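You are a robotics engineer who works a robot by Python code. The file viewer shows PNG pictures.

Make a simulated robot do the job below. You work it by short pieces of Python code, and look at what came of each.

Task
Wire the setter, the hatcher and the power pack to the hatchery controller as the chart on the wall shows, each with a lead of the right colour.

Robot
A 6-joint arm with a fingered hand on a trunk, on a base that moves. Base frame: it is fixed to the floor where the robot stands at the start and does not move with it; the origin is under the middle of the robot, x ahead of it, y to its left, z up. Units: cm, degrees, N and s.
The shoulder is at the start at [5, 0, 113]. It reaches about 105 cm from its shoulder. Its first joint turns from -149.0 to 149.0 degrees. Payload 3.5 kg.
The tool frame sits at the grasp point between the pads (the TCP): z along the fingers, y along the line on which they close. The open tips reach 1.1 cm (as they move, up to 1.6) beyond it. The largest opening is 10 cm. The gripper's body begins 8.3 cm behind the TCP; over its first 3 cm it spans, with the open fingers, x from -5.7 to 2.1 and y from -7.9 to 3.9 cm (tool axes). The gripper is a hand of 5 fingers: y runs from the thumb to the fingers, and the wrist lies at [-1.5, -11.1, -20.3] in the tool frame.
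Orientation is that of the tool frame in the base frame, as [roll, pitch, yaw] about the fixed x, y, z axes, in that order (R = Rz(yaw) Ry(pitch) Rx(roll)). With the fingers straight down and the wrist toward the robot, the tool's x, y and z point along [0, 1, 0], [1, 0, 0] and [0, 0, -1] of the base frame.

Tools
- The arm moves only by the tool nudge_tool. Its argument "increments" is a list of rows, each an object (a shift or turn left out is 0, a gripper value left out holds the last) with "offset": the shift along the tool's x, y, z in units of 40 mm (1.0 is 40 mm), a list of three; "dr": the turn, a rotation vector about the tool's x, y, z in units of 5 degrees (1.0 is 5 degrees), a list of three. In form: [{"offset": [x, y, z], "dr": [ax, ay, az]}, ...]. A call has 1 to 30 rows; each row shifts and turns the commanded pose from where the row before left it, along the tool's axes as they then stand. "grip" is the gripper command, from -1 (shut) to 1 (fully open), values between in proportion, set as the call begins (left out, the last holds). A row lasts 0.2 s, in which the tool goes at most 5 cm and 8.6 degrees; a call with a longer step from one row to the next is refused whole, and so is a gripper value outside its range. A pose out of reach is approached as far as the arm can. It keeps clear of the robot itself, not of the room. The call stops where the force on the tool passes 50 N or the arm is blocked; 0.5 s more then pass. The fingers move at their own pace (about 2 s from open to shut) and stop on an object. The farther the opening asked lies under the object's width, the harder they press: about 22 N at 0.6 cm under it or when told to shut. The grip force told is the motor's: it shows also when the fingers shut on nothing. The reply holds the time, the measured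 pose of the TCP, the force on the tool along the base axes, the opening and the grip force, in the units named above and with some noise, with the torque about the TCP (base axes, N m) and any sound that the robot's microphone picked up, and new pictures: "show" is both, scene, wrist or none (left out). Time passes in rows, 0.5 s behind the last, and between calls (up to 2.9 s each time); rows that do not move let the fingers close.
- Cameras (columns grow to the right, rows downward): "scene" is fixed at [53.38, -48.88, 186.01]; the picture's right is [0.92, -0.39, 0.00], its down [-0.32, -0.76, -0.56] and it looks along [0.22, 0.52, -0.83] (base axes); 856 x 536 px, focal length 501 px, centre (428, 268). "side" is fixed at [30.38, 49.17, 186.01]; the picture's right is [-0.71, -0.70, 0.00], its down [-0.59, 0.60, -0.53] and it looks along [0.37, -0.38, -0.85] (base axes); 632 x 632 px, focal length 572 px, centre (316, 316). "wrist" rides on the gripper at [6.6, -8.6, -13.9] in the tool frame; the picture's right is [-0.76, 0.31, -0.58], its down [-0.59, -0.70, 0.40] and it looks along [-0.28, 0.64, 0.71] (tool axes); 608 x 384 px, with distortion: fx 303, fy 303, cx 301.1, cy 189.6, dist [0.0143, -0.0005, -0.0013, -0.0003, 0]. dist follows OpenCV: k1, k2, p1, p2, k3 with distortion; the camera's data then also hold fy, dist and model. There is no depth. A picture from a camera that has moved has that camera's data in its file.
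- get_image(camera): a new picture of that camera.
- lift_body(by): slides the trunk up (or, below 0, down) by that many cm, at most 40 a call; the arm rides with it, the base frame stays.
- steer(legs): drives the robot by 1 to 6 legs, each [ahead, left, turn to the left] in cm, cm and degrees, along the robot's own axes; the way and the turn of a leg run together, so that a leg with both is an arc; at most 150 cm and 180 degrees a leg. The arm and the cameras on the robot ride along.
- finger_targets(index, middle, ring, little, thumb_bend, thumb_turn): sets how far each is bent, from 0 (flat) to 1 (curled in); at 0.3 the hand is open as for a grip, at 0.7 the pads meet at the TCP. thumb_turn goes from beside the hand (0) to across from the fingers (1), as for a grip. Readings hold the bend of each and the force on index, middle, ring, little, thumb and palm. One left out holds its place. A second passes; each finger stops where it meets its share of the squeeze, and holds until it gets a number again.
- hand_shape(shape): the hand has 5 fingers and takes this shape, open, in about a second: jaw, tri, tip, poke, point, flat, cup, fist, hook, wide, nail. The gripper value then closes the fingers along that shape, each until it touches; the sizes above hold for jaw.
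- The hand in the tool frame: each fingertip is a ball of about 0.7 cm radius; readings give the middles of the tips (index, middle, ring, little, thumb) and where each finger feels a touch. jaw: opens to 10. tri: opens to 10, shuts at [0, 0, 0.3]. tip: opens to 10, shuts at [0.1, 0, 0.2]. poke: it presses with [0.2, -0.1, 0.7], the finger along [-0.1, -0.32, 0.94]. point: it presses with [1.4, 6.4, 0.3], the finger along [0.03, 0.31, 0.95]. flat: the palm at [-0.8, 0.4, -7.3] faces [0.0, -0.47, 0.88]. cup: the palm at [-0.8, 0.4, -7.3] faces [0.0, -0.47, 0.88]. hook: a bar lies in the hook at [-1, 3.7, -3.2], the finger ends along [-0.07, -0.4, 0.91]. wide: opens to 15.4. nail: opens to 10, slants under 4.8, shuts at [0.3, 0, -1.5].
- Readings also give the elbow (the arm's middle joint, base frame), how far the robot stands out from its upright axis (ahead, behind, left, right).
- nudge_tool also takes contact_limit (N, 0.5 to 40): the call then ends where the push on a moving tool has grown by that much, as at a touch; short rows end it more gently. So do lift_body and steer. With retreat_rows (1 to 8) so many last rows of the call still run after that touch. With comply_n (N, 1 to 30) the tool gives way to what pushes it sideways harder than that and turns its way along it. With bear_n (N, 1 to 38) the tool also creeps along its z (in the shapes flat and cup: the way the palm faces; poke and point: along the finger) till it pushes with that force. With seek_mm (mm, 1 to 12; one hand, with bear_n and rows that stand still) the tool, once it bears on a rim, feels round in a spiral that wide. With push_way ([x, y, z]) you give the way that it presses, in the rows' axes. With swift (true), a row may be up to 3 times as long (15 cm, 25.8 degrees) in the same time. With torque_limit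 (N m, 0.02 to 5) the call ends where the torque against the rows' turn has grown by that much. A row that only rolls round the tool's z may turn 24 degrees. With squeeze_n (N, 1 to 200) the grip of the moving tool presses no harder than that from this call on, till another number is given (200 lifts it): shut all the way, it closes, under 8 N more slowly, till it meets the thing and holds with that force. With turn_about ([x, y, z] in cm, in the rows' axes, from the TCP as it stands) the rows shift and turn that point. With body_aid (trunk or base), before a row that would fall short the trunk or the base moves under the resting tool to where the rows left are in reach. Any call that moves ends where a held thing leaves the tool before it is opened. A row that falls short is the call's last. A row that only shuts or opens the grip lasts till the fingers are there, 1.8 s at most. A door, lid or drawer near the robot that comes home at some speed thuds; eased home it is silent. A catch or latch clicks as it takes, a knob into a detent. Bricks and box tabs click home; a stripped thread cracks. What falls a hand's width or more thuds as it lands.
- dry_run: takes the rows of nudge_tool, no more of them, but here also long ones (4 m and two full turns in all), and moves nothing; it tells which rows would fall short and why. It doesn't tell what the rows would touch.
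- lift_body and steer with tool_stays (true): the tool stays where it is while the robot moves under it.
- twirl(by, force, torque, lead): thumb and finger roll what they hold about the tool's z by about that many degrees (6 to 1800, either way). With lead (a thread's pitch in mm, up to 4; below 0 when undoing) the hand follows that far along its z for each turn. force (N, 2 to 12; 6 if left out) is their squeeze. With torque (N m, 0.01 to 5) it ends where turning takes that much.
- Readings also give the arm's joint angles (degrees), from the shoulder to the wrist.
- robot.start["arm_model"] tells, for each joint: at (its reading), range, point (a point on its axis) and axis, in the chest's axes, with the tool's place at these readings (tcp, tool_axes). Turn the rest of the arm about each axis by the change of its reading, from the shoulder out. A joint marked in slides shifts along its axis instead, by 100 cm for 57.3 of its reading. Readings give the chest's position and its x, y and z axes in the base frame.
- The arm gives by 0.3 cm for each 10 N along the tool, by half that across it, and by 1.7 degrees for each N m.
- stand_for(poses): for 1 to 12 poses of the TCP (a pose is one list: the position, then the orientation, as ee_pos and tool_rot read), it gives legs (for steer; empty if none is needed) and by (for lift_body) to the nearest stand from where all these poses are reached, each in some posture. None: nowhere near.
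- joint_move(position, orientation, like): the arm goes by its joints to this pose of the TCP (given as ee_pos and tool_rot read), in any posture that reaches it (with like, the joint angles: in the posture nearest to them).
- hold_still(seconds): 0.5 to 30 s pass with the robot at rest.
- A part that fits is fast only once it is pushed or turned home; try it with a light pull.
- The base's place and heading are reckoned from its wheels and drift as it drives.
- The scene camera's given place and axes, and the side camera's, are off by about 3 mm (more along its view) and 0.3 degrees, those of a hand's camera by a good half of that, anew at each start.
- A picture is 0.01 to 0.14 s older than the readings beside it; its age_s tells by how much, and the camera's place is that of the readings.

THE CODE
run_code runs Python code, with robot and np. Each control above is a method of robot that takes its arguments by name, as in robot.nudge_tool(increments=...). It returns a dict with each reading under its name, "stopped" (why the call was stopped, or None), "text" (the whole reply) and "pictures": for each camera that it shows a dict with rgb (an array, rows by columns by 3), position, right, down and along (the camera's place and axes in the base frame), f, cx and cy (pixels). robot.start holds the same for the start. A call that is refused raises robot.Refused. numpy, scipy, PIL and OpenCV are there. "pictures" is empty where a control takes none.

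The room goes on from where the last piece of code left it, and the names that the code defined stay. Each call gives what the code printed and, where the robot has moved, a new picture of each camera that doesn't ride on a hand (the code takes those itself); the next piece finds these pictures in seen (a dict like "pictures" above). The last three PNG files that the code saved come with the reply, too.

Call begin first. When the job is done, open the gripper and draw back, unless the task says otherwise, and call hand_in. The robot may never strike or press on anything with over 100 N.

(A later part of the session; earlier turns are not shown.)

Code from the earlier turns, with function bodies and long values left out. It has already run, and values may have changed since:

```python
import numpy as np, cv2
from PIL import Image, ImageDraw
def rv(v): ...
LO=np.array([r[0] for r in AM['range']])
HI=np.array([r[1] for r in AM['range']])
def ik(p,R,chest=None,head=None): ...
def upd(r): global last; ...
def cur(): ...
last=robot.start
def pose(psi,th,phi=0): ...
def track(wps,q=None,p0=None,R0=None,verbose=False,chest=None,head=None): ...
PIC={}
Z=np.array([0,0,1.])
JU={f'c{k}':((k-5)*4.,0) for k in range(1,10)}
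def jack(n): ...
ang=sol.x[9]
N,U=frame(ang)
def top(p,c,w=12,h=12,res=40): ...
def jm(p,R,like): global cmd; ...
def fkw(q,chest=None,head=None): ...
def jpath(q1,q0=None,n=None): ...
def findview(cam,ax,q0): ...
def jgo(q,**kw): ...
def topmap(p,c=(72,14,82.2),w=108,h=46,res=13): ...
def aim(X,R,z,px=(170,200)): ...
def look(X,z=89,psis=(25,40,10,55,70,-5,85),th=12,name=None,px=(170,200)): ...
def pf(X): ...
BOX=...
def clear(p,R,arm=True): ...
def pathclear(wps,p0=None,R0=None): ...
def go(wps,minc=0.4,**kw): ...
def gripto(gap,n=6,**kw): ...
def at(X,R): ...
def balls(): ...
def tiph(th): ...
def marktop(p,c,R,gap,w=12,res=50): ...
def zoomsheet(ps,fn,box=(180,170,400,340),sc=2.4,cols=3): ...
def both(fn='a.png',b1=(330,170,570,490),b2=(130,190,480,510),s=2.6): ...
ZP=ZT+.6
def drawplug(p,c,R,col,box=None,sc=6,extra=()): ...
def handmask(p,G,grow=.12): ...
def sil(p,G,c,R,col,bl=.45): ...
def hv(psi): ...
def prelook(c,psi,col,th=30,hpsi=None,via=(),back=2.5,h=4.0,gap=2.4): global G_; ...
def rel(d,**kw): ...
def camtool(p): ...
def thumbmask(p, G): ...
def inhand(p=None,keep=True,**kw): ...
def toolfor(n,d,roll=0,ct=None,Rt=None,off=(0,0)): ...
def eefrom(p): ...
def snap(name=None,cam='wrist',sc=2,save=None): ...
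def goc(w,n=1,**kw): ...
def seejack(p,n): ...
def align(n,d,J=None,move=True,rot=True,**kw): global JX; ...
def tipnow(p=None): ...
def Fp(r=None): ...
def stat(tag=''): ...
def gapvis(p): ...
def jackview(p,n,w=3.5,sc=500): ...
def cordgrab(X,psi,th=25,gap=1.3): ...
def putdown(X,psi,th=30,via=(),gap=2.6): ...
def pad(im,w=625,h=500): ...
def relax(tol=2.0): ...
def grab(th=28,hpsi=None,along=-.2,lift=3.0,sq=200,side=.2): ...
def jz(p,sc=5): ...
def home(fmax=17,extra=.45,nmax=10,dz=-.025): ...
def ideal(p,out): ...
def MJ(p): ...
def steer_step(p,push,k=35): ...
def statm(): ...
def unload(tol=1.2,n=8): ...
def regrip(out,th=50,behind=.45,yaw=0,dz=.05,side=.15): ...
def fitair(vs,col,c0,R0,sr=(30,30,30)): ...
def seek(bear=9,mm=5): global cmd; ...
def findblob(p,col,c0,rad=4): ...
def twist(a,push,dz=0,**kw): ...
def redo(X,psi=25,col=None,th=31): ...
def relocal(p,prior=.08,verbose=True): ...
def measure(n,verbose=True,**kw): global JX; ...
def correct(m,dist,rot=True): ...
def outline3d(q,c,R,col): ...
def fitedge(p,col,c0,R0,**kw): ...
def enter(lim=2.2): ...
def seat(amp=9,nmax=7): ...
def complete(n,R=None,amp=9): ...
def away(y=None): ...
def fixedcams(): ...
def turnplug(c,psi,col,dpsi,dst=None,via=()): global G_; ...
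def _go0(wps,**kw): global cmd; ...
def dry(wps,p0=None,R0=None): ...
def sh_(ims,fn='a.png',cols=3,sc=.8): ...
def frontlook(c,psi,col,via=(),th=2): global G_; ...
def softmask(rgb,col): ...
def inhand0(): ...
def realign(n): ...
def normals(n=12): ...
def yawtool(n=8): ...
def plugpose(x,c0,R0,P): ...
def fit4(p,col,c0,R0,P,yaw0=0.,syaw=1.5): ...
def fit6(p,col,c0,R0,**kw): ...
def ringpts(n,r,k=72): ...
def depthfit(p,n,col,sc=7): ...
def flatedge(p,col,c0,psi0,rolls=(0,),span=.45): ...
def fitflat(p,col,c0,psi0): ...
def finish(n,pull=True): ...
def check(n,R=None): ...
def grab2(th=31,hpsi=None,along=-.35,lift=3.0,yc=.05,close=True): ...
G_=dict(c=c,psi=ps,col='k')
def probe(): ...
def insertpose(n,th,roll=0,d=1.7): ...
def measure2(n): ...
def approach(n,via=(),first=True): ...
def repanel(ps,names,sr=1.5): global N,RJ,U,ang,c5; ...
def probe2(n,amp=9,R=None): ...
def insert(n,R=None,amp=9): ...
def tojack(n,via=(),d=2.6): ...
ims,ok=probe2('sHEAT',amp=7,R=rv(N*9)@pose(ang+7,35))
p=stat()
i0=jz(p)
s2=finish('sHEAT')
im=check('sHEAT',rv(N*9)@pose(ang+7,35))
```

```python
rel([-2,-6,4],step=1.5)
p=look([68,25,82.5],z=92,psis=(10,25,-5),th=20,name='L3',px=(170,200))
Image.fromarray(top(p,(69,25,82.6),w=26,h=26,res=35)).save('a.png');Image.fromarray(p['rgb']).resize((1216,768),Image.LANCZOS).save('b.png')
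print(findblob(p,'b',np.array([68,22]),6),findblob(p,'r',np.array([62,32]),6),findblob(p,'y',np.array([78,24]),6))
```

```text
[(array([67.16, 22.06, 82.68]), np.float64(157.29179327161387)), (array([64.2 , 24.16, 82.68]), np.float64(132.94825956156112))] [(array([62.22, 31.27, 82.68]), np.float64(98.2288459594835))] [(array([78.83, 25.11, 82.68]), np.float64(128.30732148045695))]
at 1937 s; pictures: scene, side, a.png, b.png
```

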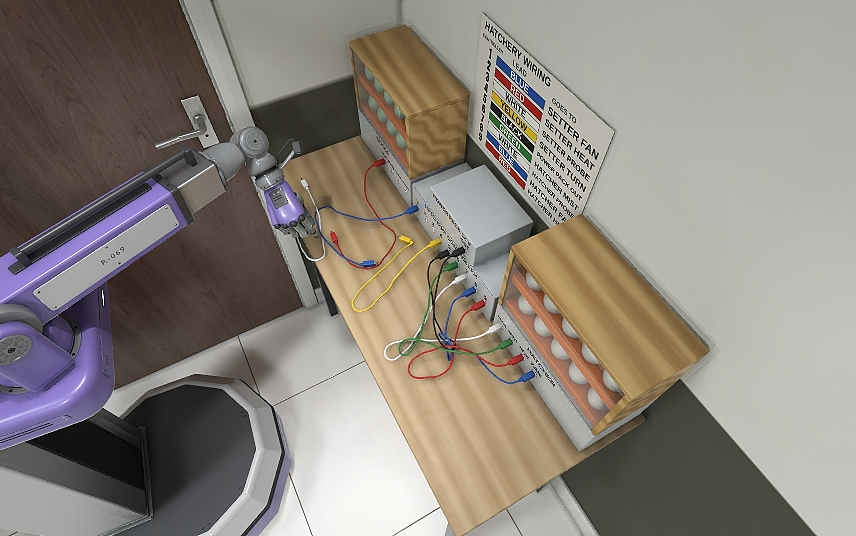

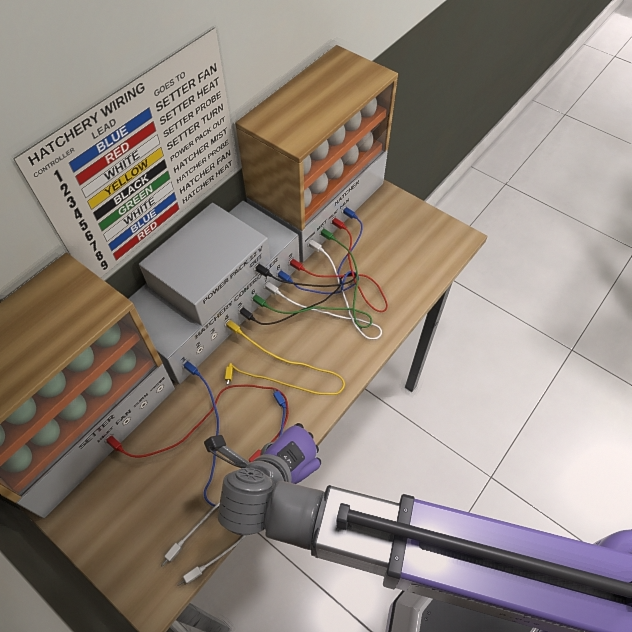

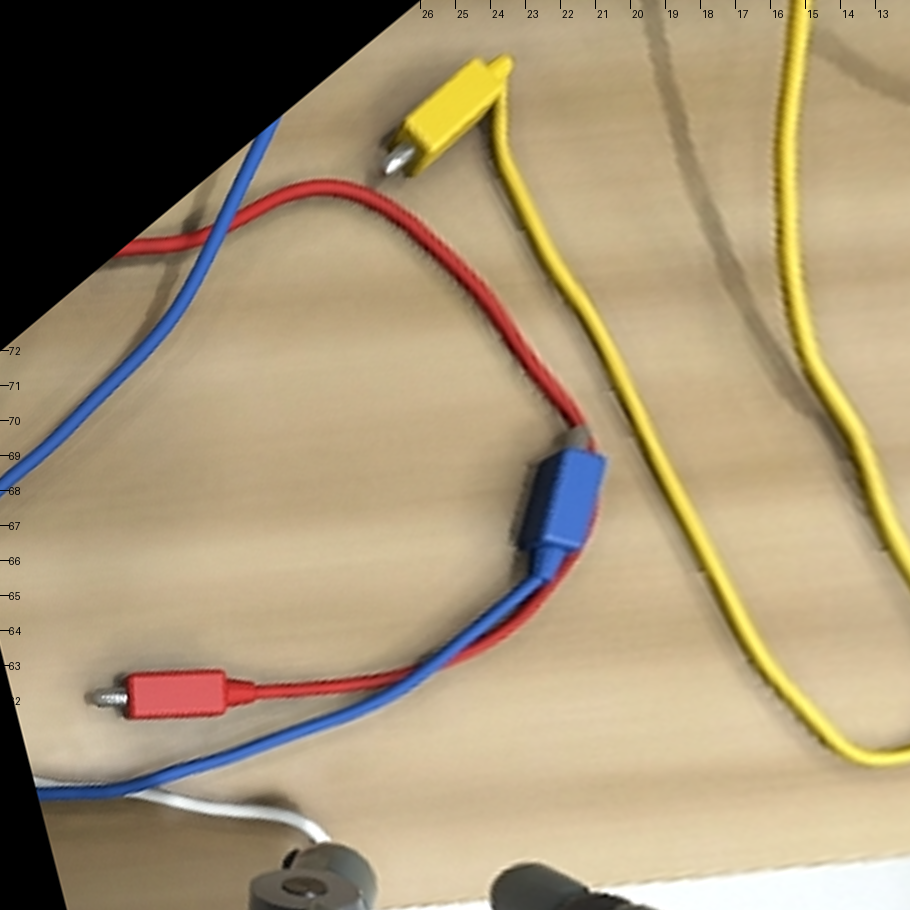

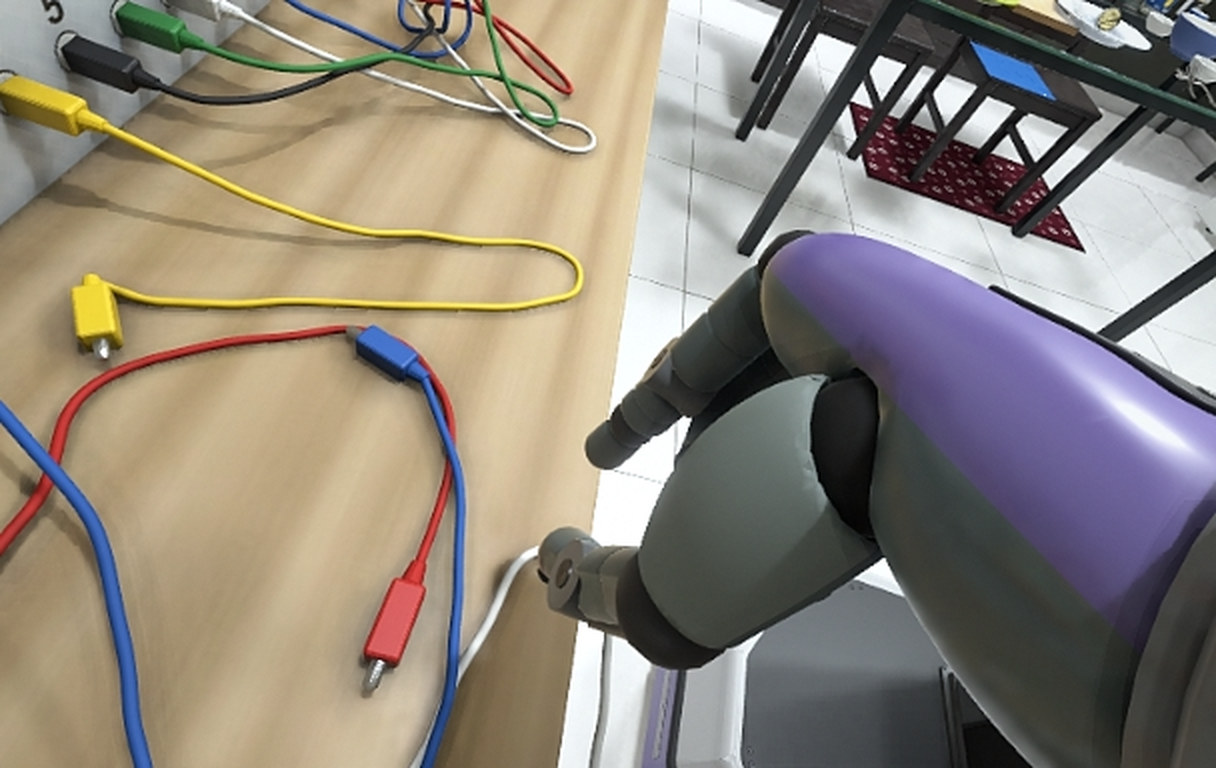

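```python
im=prelook([67.5,21.9],-20,'b',th=35,back=3)
ims=grab2(th=35,lift=2.5);sh_([im]+ims,cols=4,sc=.6);snap(save='b.png');
```

```text
plug [67.48 22.09 82.68] -16.6 err 0.0153 gap 2.61 [-0.07, 1.91, 0.36] [-0.04, -1.98, 0.22]
centring 0.20657506606290943 -0.12966907393615507 psi -16.1 -6.4
down [82.88 83.  ] [0.1, 0.0, 0.1, 0.2, 1.4, 0.0] [0.22, 0.24, 2.17] [None, None, None, None, [-0.5, -2.08, 1.12]]
t 1950.7 pos [66.83, 22.44, 83.32] rot [179.6, -35.0, -16.9] F [-0.2, 0.2, 0.8] gap 1.0 gf 9.9 ff [9.1, 0.0, 0.0, 0.0, 10.2, 0.0] q [-21.3, 76.9, 0.0, 7.8, -49.9, -82.4, 149.9]   
in hand [ 0.2  -0.06  0.69] yaw 4.3 err 0.0106
lifted 1.01 10.1 [0.07, 1.45, 0.28] [0.04, -0.9, 0.26]
at 1953 s; pictures: scene, side, a.png, b.png
```

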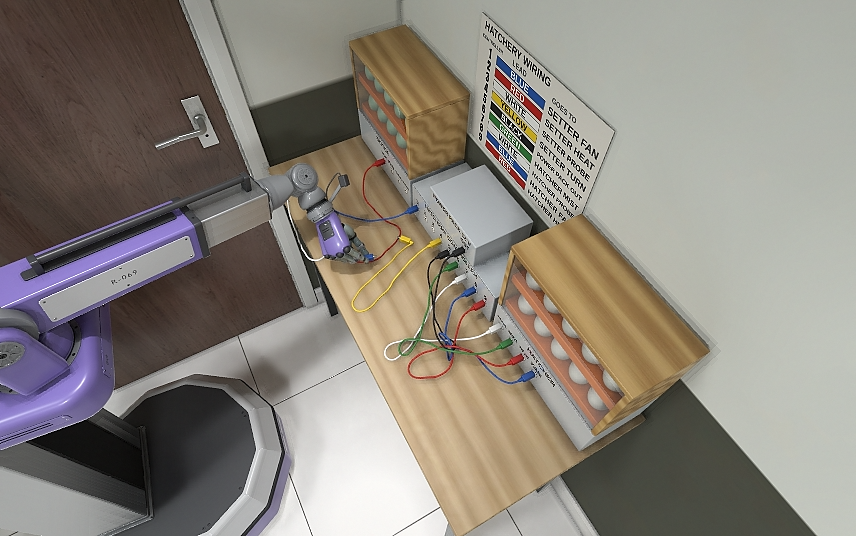

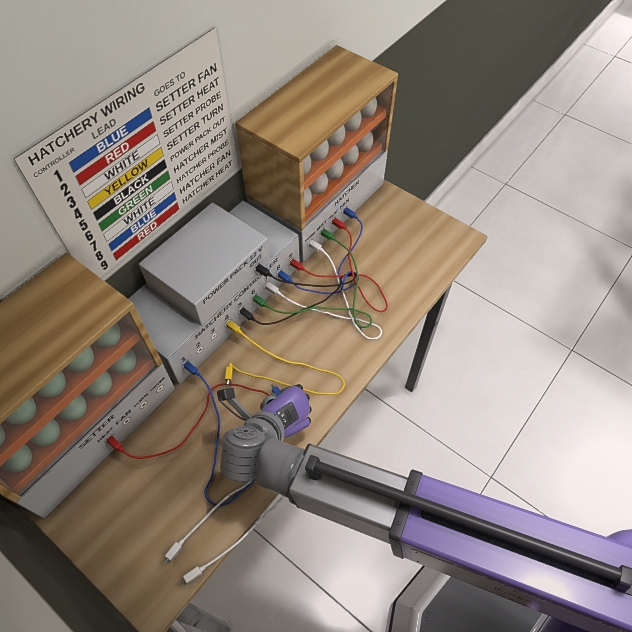

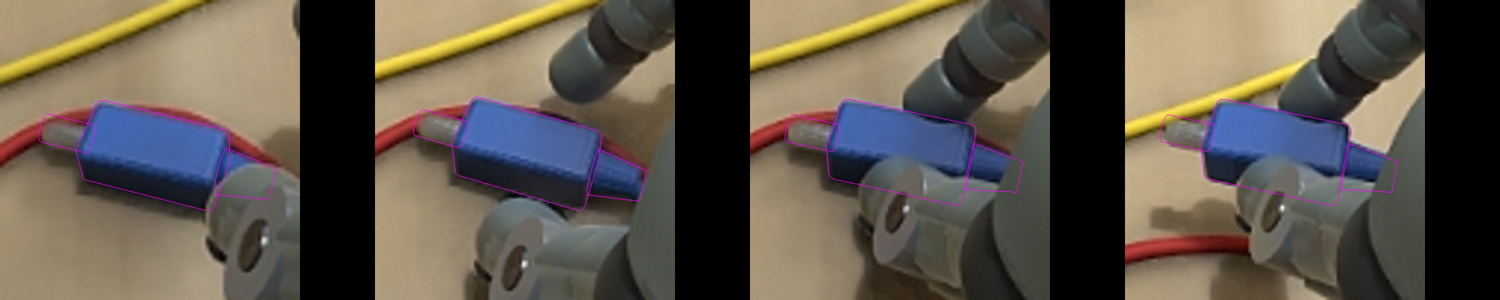

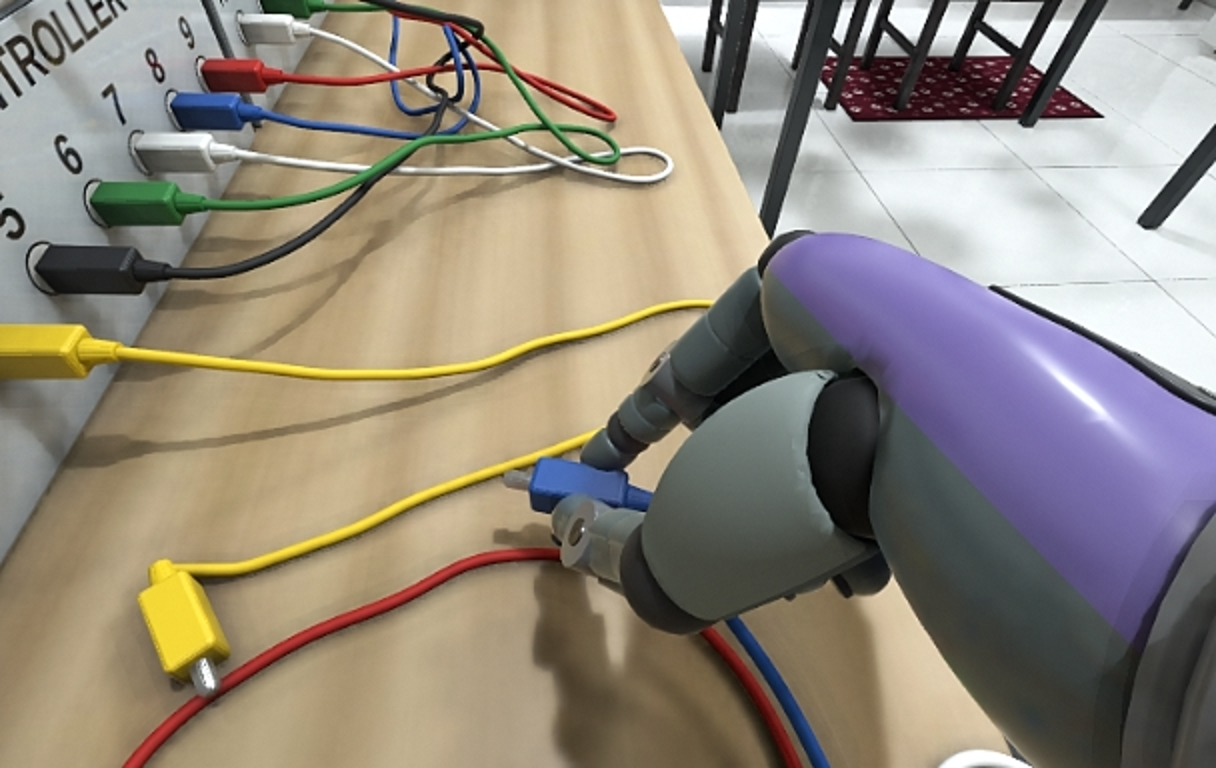

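```python
G_['roll']=4
w=[at([69,25,92],pose(-15,38)),at([73,36,96],pose(-5,40)),at([75,44,92],pose(4,36)),toolfor('sFAN',2.6,roll=4,ct=G_['ct'],Rt=pose(0,35).T,off=(0,2))]
t=track(w);print(t[0],t[1],t[2],pathclear(w))
ims=approach('sFAN',via=w)
upd(robot.hold_still(seconds=.5));print(last['tool_rot'],last['mean force'],last['finger forces'],clear(*cur()),last['joint angles']);sh_(ims+[PIC['al']],cols=3,sc=.7)
```

```text
14.1 1.5 [-32.27  84.23   0.    14.29 -46.   -76.37 137.61] (5.1, 'table', 10)
in hand [ 0.2  -0.06  0.69] yaw 4.3 err 0.0106
  go in 2.57 right 0.03 up 0.33 | yaw 5.8 pitch -1.5 | shift [ 0.02 -0.03  0.82 -1.79] err -7.326 score 0.89 ybias -0.31
  go in 1.50 right 0.01 up -0.23 | yaw 1.7 pitch 3.7 | shift [ 0.03 -0.03  2.72  1.68] err -6.832 score 0.88 ybias -0.33
  go in 0.73 right -0.11 up 0.20 | yaw -1.7 pitch -4.5 | shift [ 0.02 -0.03  0.4  -2.51] err -7.374 score 0.82 ybias -0.31
  go in 0.73 right -0.10 up 0.21 | yaw -1.7 pitch -4.6 | shift [ 0.02 -0.03  0.41 -2.54] err -7.758 score 0.82 ybias -0.31
  go in 0.58 right 0.03 up 0.04 | yaw -0.7 pitch -0.3 | shift [ 0.03 -0.03  0.17 -2.75] err -7.457 score 0.83 ybias -0.31
  go in 0.58 right 0.03 up 0.04 | yaw -0.8 pitch -0.3 | shift [ 0.03 -0.03  0.15 -2.78] err -7.457 score 0.83 ybias -0.31
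[-175.0, -37.1, -3.3] [0.06, -0.21, 0.0] [9.4, 0.1, 0.0, 0.1, 9.4, 0.1] (3.26, 'setter', 10) [-32.4, 82.6, 0.0, 16.1, -47.9, -78.8, 144.9]
at 1974 s; pictures: scene, side, a.png
```

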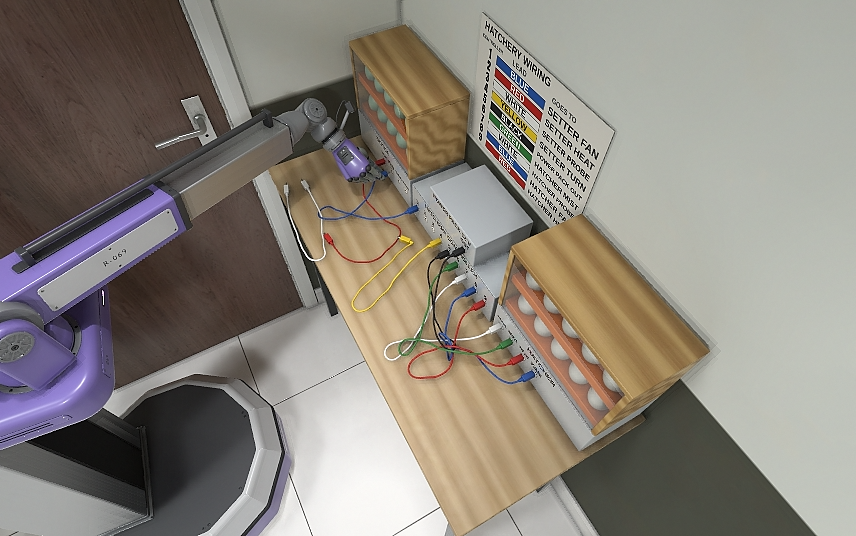

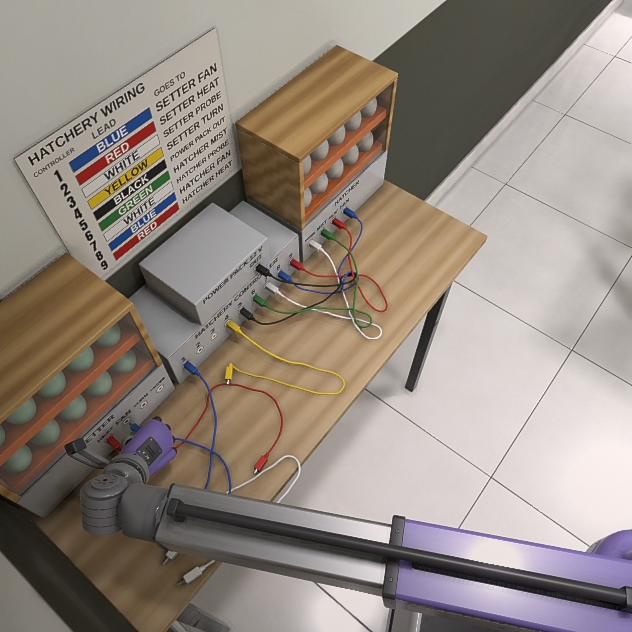

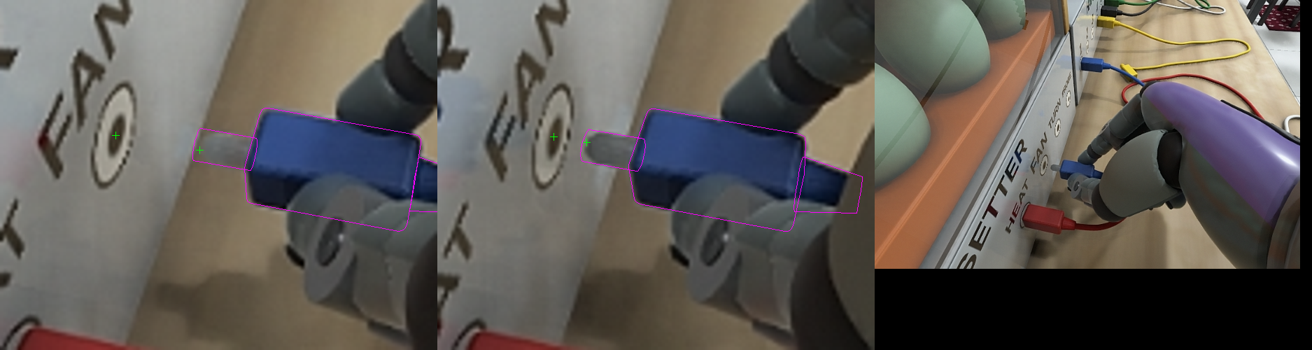

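```python
ims,ok=insert('sFAN',amp=7);print(ok);sh_(ims,cols=3,sc=.7)
```

```text
[stop] stopped in row 12: the force on the tool changed by as much as was ask [-1.2, 1.1, 0.4]
 tip in,right,up [ 0.21 -0.07 -0.03] F [-0.68 -0.71  0.19] ff 9.3 10.5 gap 1.27
 tip in,right,up [ 0.42 -0.13 -0.01] F [-1.59 -0.31  0.88] ff 18.3 19.2 gap 0.74
 tip in,right,up [ 0.51 -0.13 -0.02] F [-3.94 -1.48  0.83] ff 20.6 22.2 gap 0.69
 tip in,right,up [ 0.45 -0.24  0.05] F [-6.21 -0.79  0.97] ff 21.3 22.5 gap 0.74
after entry shift (x,y,yaw,pitch) [-0.13 -0.06 -1.25  0.65]
 tip in,right,up [ 0.86 -0.32  0.1 ] F [-10.78  -1.51   1.67] ff 21.6 22.5 gap 0.73
 tip in,right,up [ 1.07 -0.22  0.15] F [-9.55 -1.21  2.84] ff 21.6 22.9 gap 0.73
 tip in,right,up [ 1.27 -0.32  0.19] F [-12.66  -0.7    2.94] ff 21.3 22.2 gap 0.78
unloaded [-0.11  1.09  0.9 ]
pull tip in,right,up [ 0.99 -0.34  0.2 ] F [ 5.38 -0.48  0.09] ff 21.1 21.9 gap 0.54
again tip in,right,up [ 1.17 -0.2   0.25] F [-2.89 -0.95  0.82] ff 21.8 22.6 gap 0.56
again tip in,right,up [ 1.22 -0.23  0.29] F [-6.13 -0.75  0.48] ff 22.7 22.9 gap 0.55
again tip in,right,up [ 1.34 -0.13  0.27] F [-9.56  0.8   0.45] ff 23.8 22.7 gap 0.6
again tip in,right,up [ 1.37 -0.12  0.27] F [-11.98   0.03   0.42] ff 23.8 23.0 gap 0.6
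unloaded [-1.17 -0.08  0.49]
sFAN ring shift [-0.3  0.3] -62 gap 0.04 roll 13 yaw,pitch [-3.1 -2.5]
True
at 2019 s; pictures: scene, side, a.png
```

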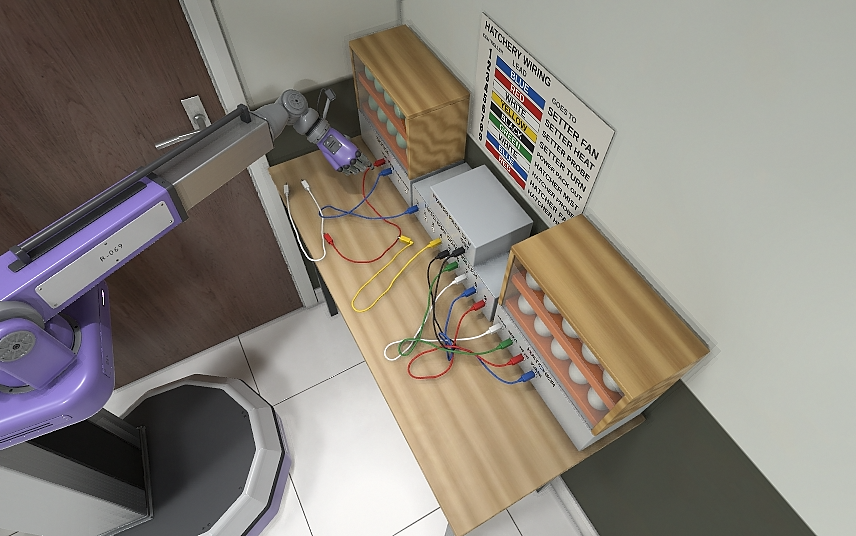

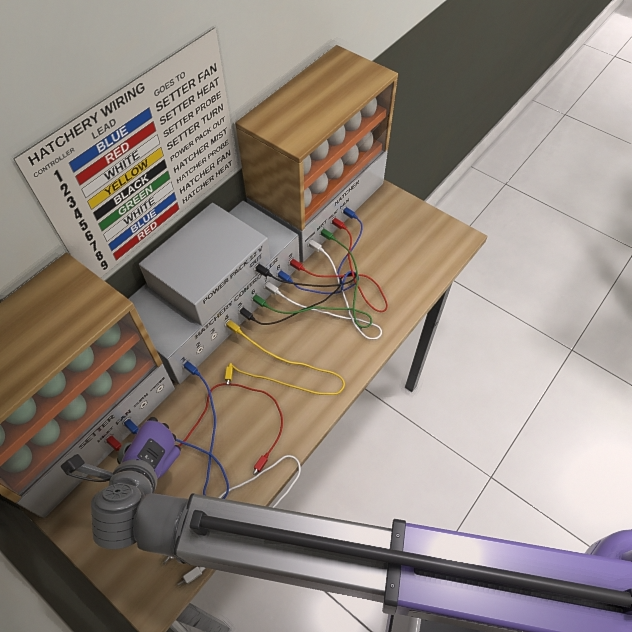

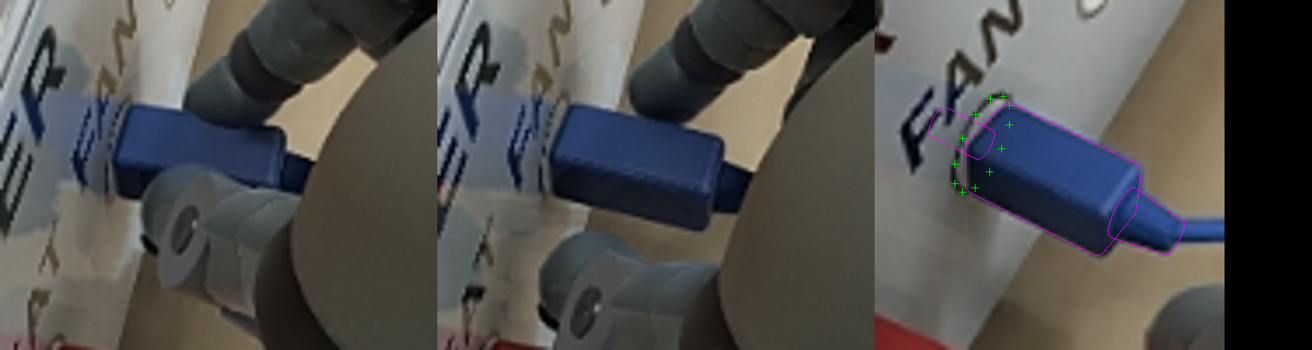

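```python
rel([-2,-4,5],step=1.5)
p=look([70,27,82.5],z=94,psis=(25,40,10,-5),th=20,name='L3',px=(170,200))
Image.fromarray(p['rgb']).resize((1216,768),Image.LANCZOS).save('b.png')
s=snap('ts','scene');a=top(s,(68,36,82.5),w=56,h=32,res=14)
s=snap('td','side');b=top(s,(68,36,82.5),w=56,h=32,res=14)
Image.fromarray(np.hstack([a,b])).save('a.png')
print(findblob(p,'r',np.array([61,32]),6),findblob(p,'y',np.array([78,24]),6))
c=np.array([78.85,25,ZP])
for h,th in((-45,25),(-45,31),(-40,25),(-35,20),(-45,35)):
    w=[at(c-hv(h)*3.3+Z*4,pose(h,th)),at(c+Z*.3,pose(h,th))];t=track(w);print(h,th,round(t[0],1),np.round(t[2],0),pathclear(w))
```

```text
[(array([60.88, 32.  , 82.68]), np.float64(84.2610261493543))] [(array([78.49, 25.07, 82.68]), np.float64(131.9129092405419))]
-45 25 -1.9 [ -18.   82.    0.   20.  -37. -106.  159.] (-1.52, 'setter', 16)
-45 31 -0.8 [ -19.   81.    0.   19.  -41. -104.  163.] (-0.91, 'setter', 17)
-40 25 0.2 [ -18.   82.    0.   19.  -38. -103.  155.] (-0.69, 'setter', 17)
-35 20 0.9 [ -17.   82.    0.   19.  -37. -102.  148.] (-0.74, 'setter', 19)
-45 35 -0.2 [ -20.   80.    0.   19.  -44. -103.  165.] (-0.96, 'setter', 17)
at 2023 s; pictures: scene, side, b.png, a.png
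```

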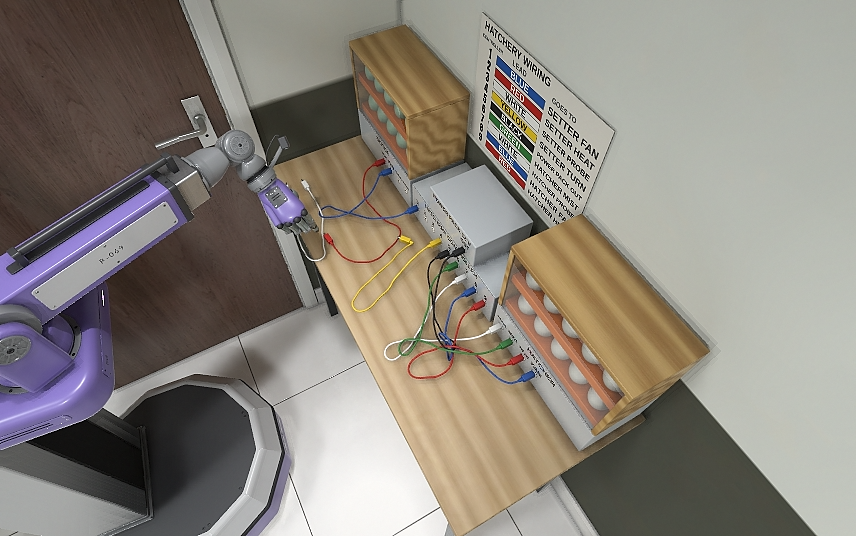

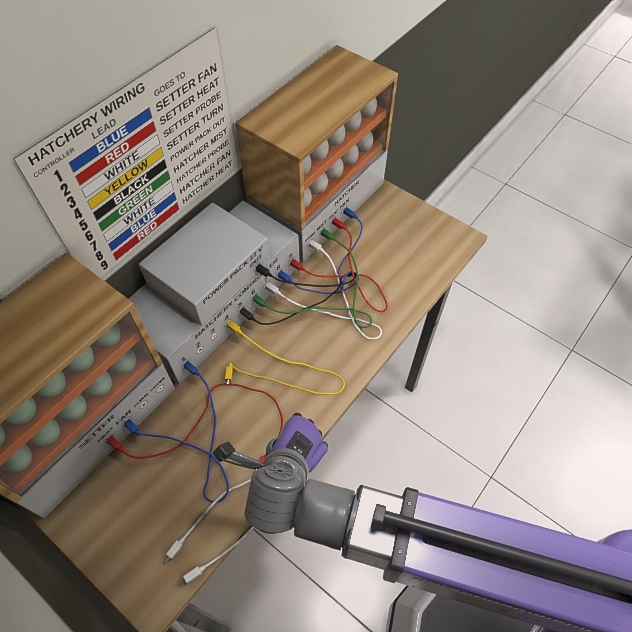

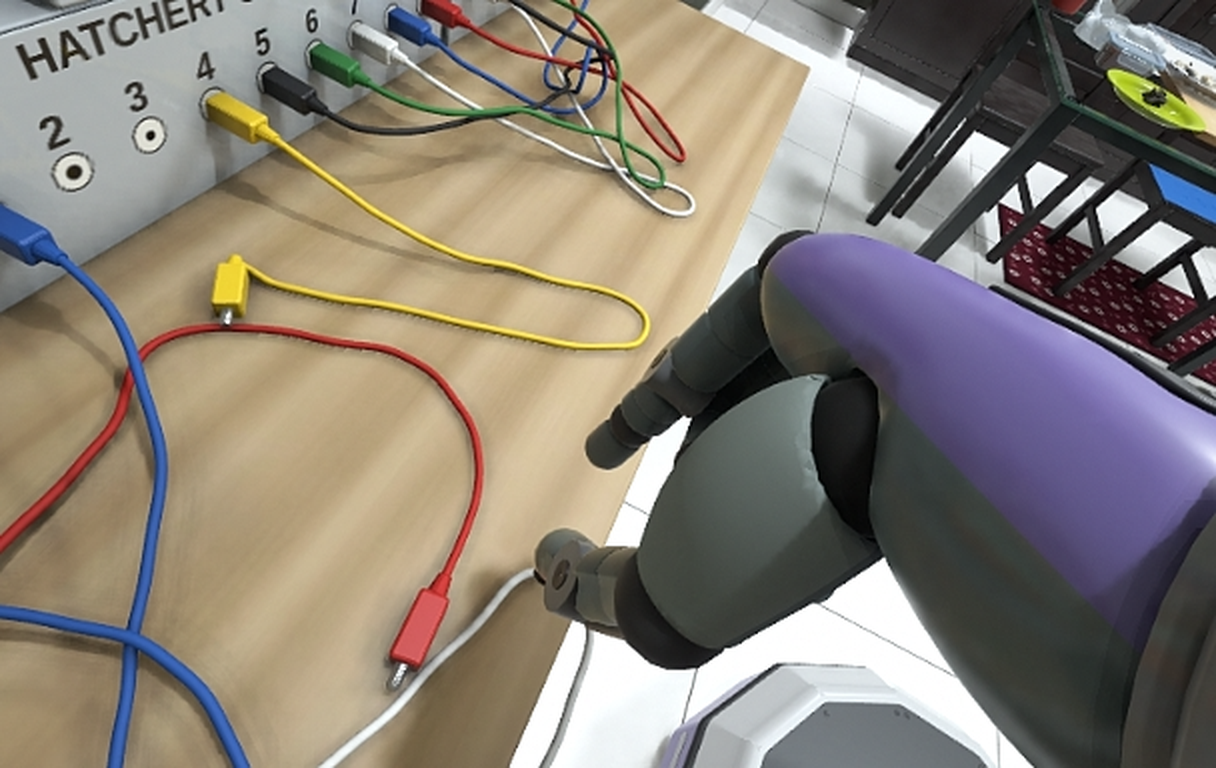

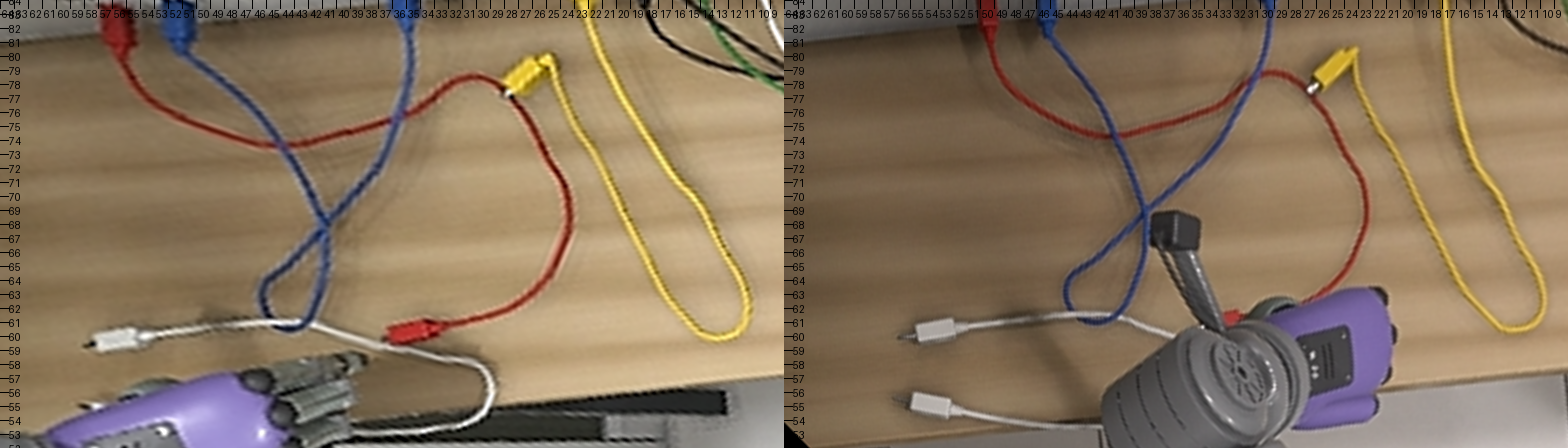

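```python
for k_,n_ in(('c1plug','c1'),('c4plug','c4'),('c5plug','c5'),('fanplug','sFAN'),('heatplug','sHEAT')):
    BOX[k_]=([-3.7,JU[n_][0]-.65,86.0],[0,JU[n_][0]+.65,87.2])
c=np.array([78.7,25.05,ZP]);res=[]
for h in list(range(95,141,5))+list(range(-50,-15,5)):
    for th in range(-25,46,5):
        R=pose(h,th);w=at([c[0],c[1],tiph(th)],R);cl=clear(*w);q=ik(*w)[1];m=min((q-LO)[[0,1,3,4,5,6]].min(),(HI-q)[[0,1,3,4,5,6]].min())
        if cl[0]>.6 and m>1: res.append((h,th,cl,round(m,1)))
for h in sorted(set(r_[0] for r_ in res)): print(h,[(r_[1],r_[2][0],r_[2][1][:4]) for r_ in res if r_[0]==h])
```

```text
-35 [(40, 0.94, 'c1pl')]
-30 [(35, 1.12, 'c1pl'), (40, 0.97, 'tabl')]
-25 [(30, 0.74, 'sett'), (35, 1.44, 'tabl'), (40, 0.97, 'tabl')]
-20 [(30, 1.52, 'sett'), (35, 1.44, 'tabl'), (40, 0.97, 'tabl')]
95 [(-20, 1.11, 'c1pl'), (-15, 1.61, 'c1pl'), (-10, 1.67, 'tabl'), (-5, 1.34, 'c4pl'), (0, 0.75, 'c4pl')]
100 [(-20, 0.94, 'c1pl'), (-15, 1.44, 'c1pl'), (-10, 1.67, 'tabl'), (-5, 1.53, 'c4pl'), (0, 0.95, 'c4pl')]
105 [(-20, 0.85, 'c1pl'), (-15, 1.31, 'c1pl'), (-10, 1.67, 'tabl'), (-5, 1.66, 'tabl'), (0, 1.2, 'c4pl'), (5, 0.73, 'c4pl')]
110 [(-20, 0.83, 'c1pl'), (-15, 1.23, 'c1pl'), (-10, 1.66, 'c1pl'), (-5, 1.61, 'ctrl'), (0, 1.43, 'ctrl'), (5, 1.02, 'c4pl'), (10, 0.65, 'c4pl')]
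115 [(-25, 0.64, 'c1pl'), (-20, 0.89, 'c1pl'), (-15, 1.21, 'c1pl'), (-10, 1.58, 'c1pl'), (-5, 1.33, 'ctrl'), (0, 1.08, 'ctrl'), (5, 0.84, 'ctrl'), (10, 0.62, 'ctrl')]
120 [(-25, 0.88, 'c1pl'), (-20, 1.02, 'c1pl'), (-15, 1.25, 'c1pl'), (-10, 1.39, 'ctrl'), (-5, 1.07, 'ctrl'), (0, 0.76, 'ctrl')]
125 [(-25, 1.17, 'c1pl'), (-20, 1.21, 'c1pl'), (-15, 1.35, 'c1pl'), (-10, 1.22, 'ctrl'), (-5, 0.84, 'ctrl')]
130 [(-25, 1.45, 'c1pl'), (-20, 1.45, 'c1pl'), (-15, 1.5, 'c1pl'), (-10, 1.09, 'ctrl'), (-5, 0.64, 'ctrl')]
135 [(-25, 1.61, 'tabl'), (-20, 1.62, 'c1pl'), (-15, 1.41, 'ctrl'), (-10, 0.98, 'ctrl')]
140 [(-25, 1.54, 'c1pl'), (-20, 1.65, 'tabl'), (-15, 1.33, 'ctrl'), (-10, 0.9, 'ctrl')]
at 2023 s; pictures: none, as the robot has not moved
```

```python
c=np.array([78.7,25.05,ZP])
via=[at([66,27,93],pose(70,5)),at([72,29,90],pose(120,-10))]
w=via+[at(c+np.array([-1.5,.5,3.5]),pose(127,-13)),at(c+Z*.2,pose(127,-13))]
t=track(w);print(t[0],t[1],t[2],pathclear(w),dry(w).split('\n')[0])
go(w[:3],quiet=True,grip=2.4/5-1);upd(robot.hold_still(seconds=.6));p=snap('pre')
c,ps,e=fitflat(p,'y',c,132);print(c,ps,e);o=flatedge(p,'y',c,ps,rolls=(-30,-15,0,15,30,45));print([(round(a[0],2),a[1]) for a in o])
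G_=dict(c=c,psi=ps,col='y');sh_([drawplug(p,c,rv([0,0,ps]),'y'),p],cols=2,sc=1)
```

```text
5.1 5.6 [ -5.02  81.75   0.    10.78  13.84 -44.7  -43.01] (1.42, 'ctrl', 9) every row is in reach
[78.51 25.04 82.68] 126.84301287165005 0.029691032754922922
[(np.float64(-7.2), 15), (np.float64(-6.98), 30), (np.float64(-6.93), 0), (np.float64(-6.17), 45), (np.float64(-6.12), -15), (np.float64(-5.94), -30)]
at 2028 s; pictures: scene, side, a.png
```

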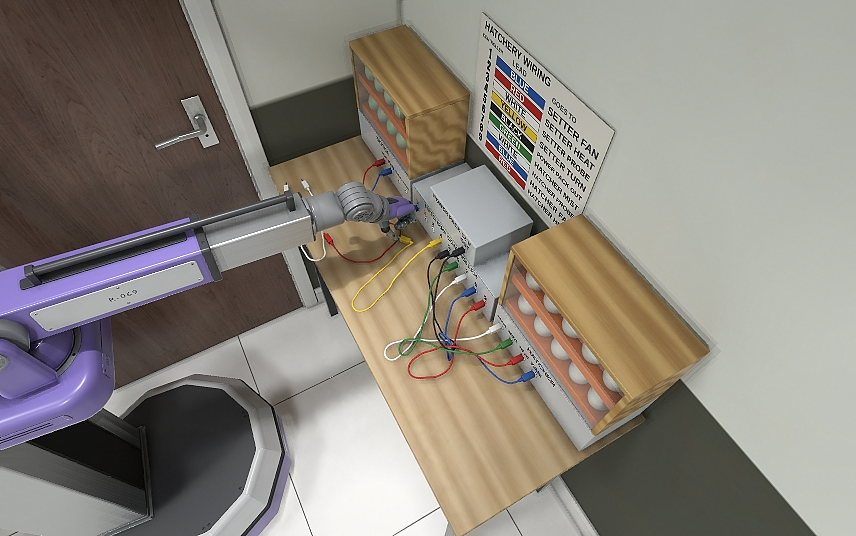

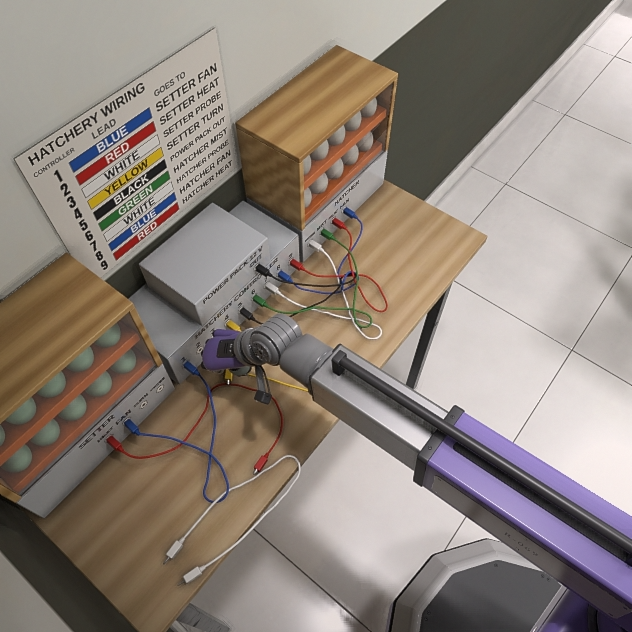

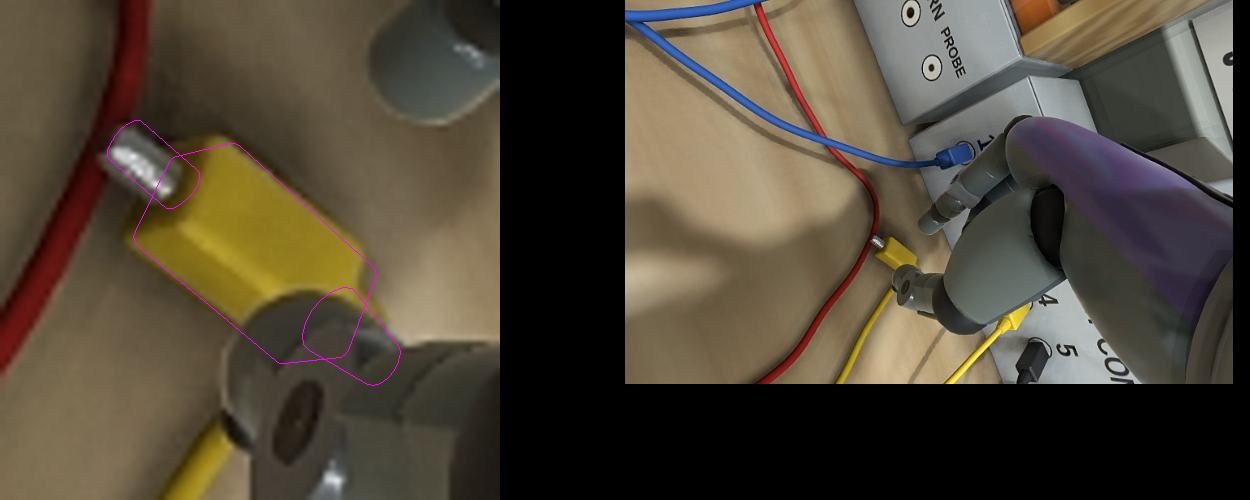

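```python
gripto(2.0,n=4)
G_['psi']=128.
ims=grab2(th=-12,hpsi=127,along=.55,lift=0)
rel([-.8,0,1.5],step=.4,contact_limit=3);upd(robot.hold_still(seconds=.5));print(last['finger_gap'],last['finger forces']);p=snap()
sh_(ims[:2]+[p],cols=3,sc=.7)
```

```text
centring 0.163972067826721 -0.025839255508365553 psi 131.2 -5.4
down [82.81 83.04] [0.1, 0.1, 0.0, 0.1, 2.0, 0.0] [0.58, 0.09, 1.73] [None, None, None, None, [0.39, -1.92, 1.27]]
t 2039.9 pos [77.88, 25.35, 83.18] rot [179.9, 12.2, 127.1] F [-0.2, 0.5, 0.8] gap 1.67 gf 10.2 ff [8.7, 0.0, 0.0, 0.0, 9.6, 0.1] q [-5.1, 81.7, 0.0, 10.4, 14.6, -44.9, -43.1]   
in hand [-0.89 -0.07  0.59] yaw -5.3 err 0.0385
1.65 [8.6, 0.1, 0.0, 0.0, 8.6, 0.0]
at 2042 s; pictures: scene, side, a.png
```

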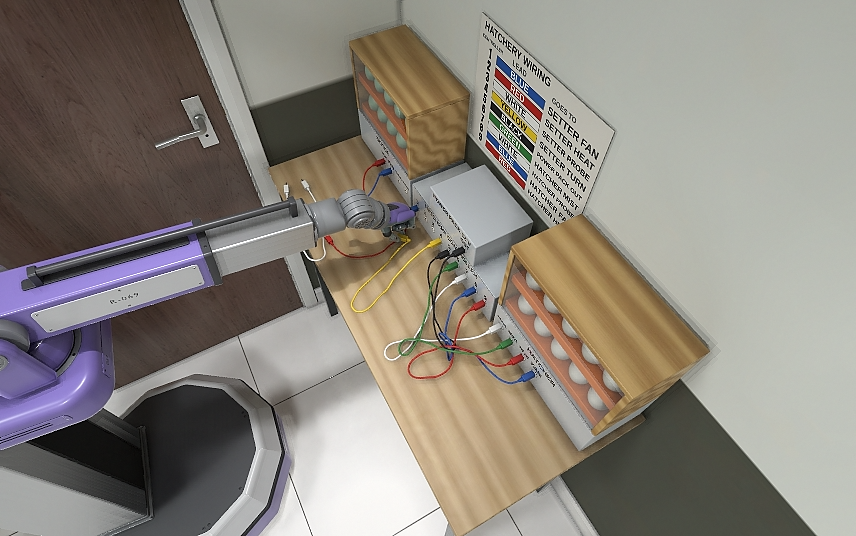

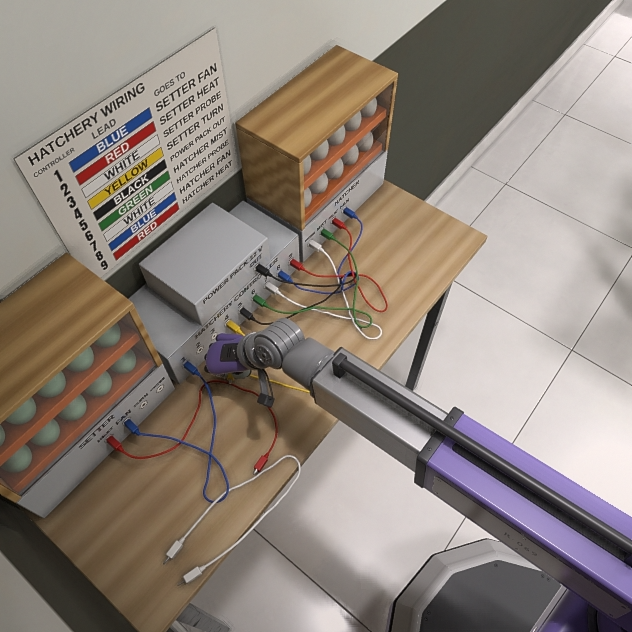

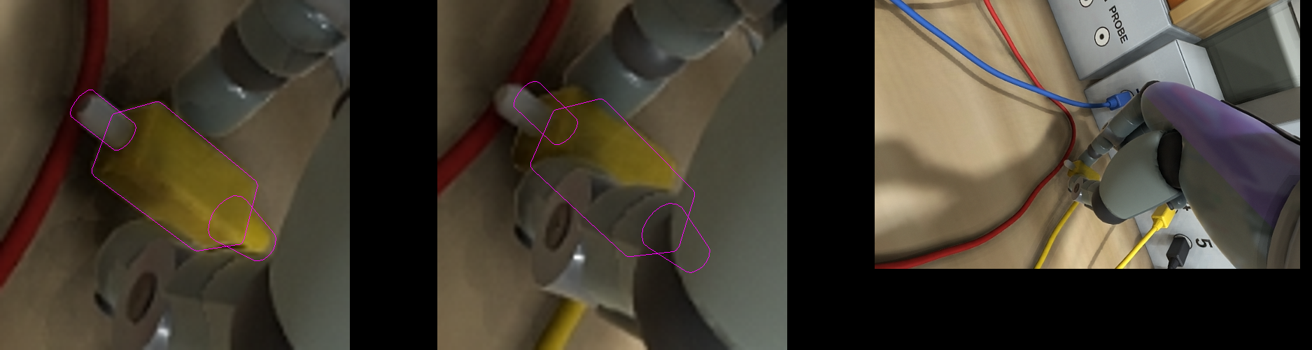

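```python
w=[at([74,26,86],pose(120,-12)),at([71,28,86.5],pose(80,-12)),at([70.5,30.5,85.5],pose(40,-12))]
t=track(w);print(t[0],t[1],t[2],pathclear(w))
go(w,step=1.2,astep=4,quiet=True,contact_limit=3)
putdown([69.8,30],48,-12,gap=2.8)
go([at([66.5,27,87],pose(55,30))],quiet=True,grip=2.4/5-1);upd(robot.hold_still(seconds=.6));p=snap(save='a.png');b=findblob(p,'y',np.array([69.5,29.5]));print(b)
```

```text
21.4 6.9 [-22.11  84.3    0.    11.88 -38.76 -83.91  72.15] (3.02, 'c1plug', 4)
  [stop] stopped in row 9: the force on the tool changed by as much as was aske [-0.5, 0.8, 0.4]
down [83.   83.06] True
[(array([69.38, 29.46, 82.68]), np.float64(48.23832696488387))]
at 2058 s; pictures: scene, side, a.png
```

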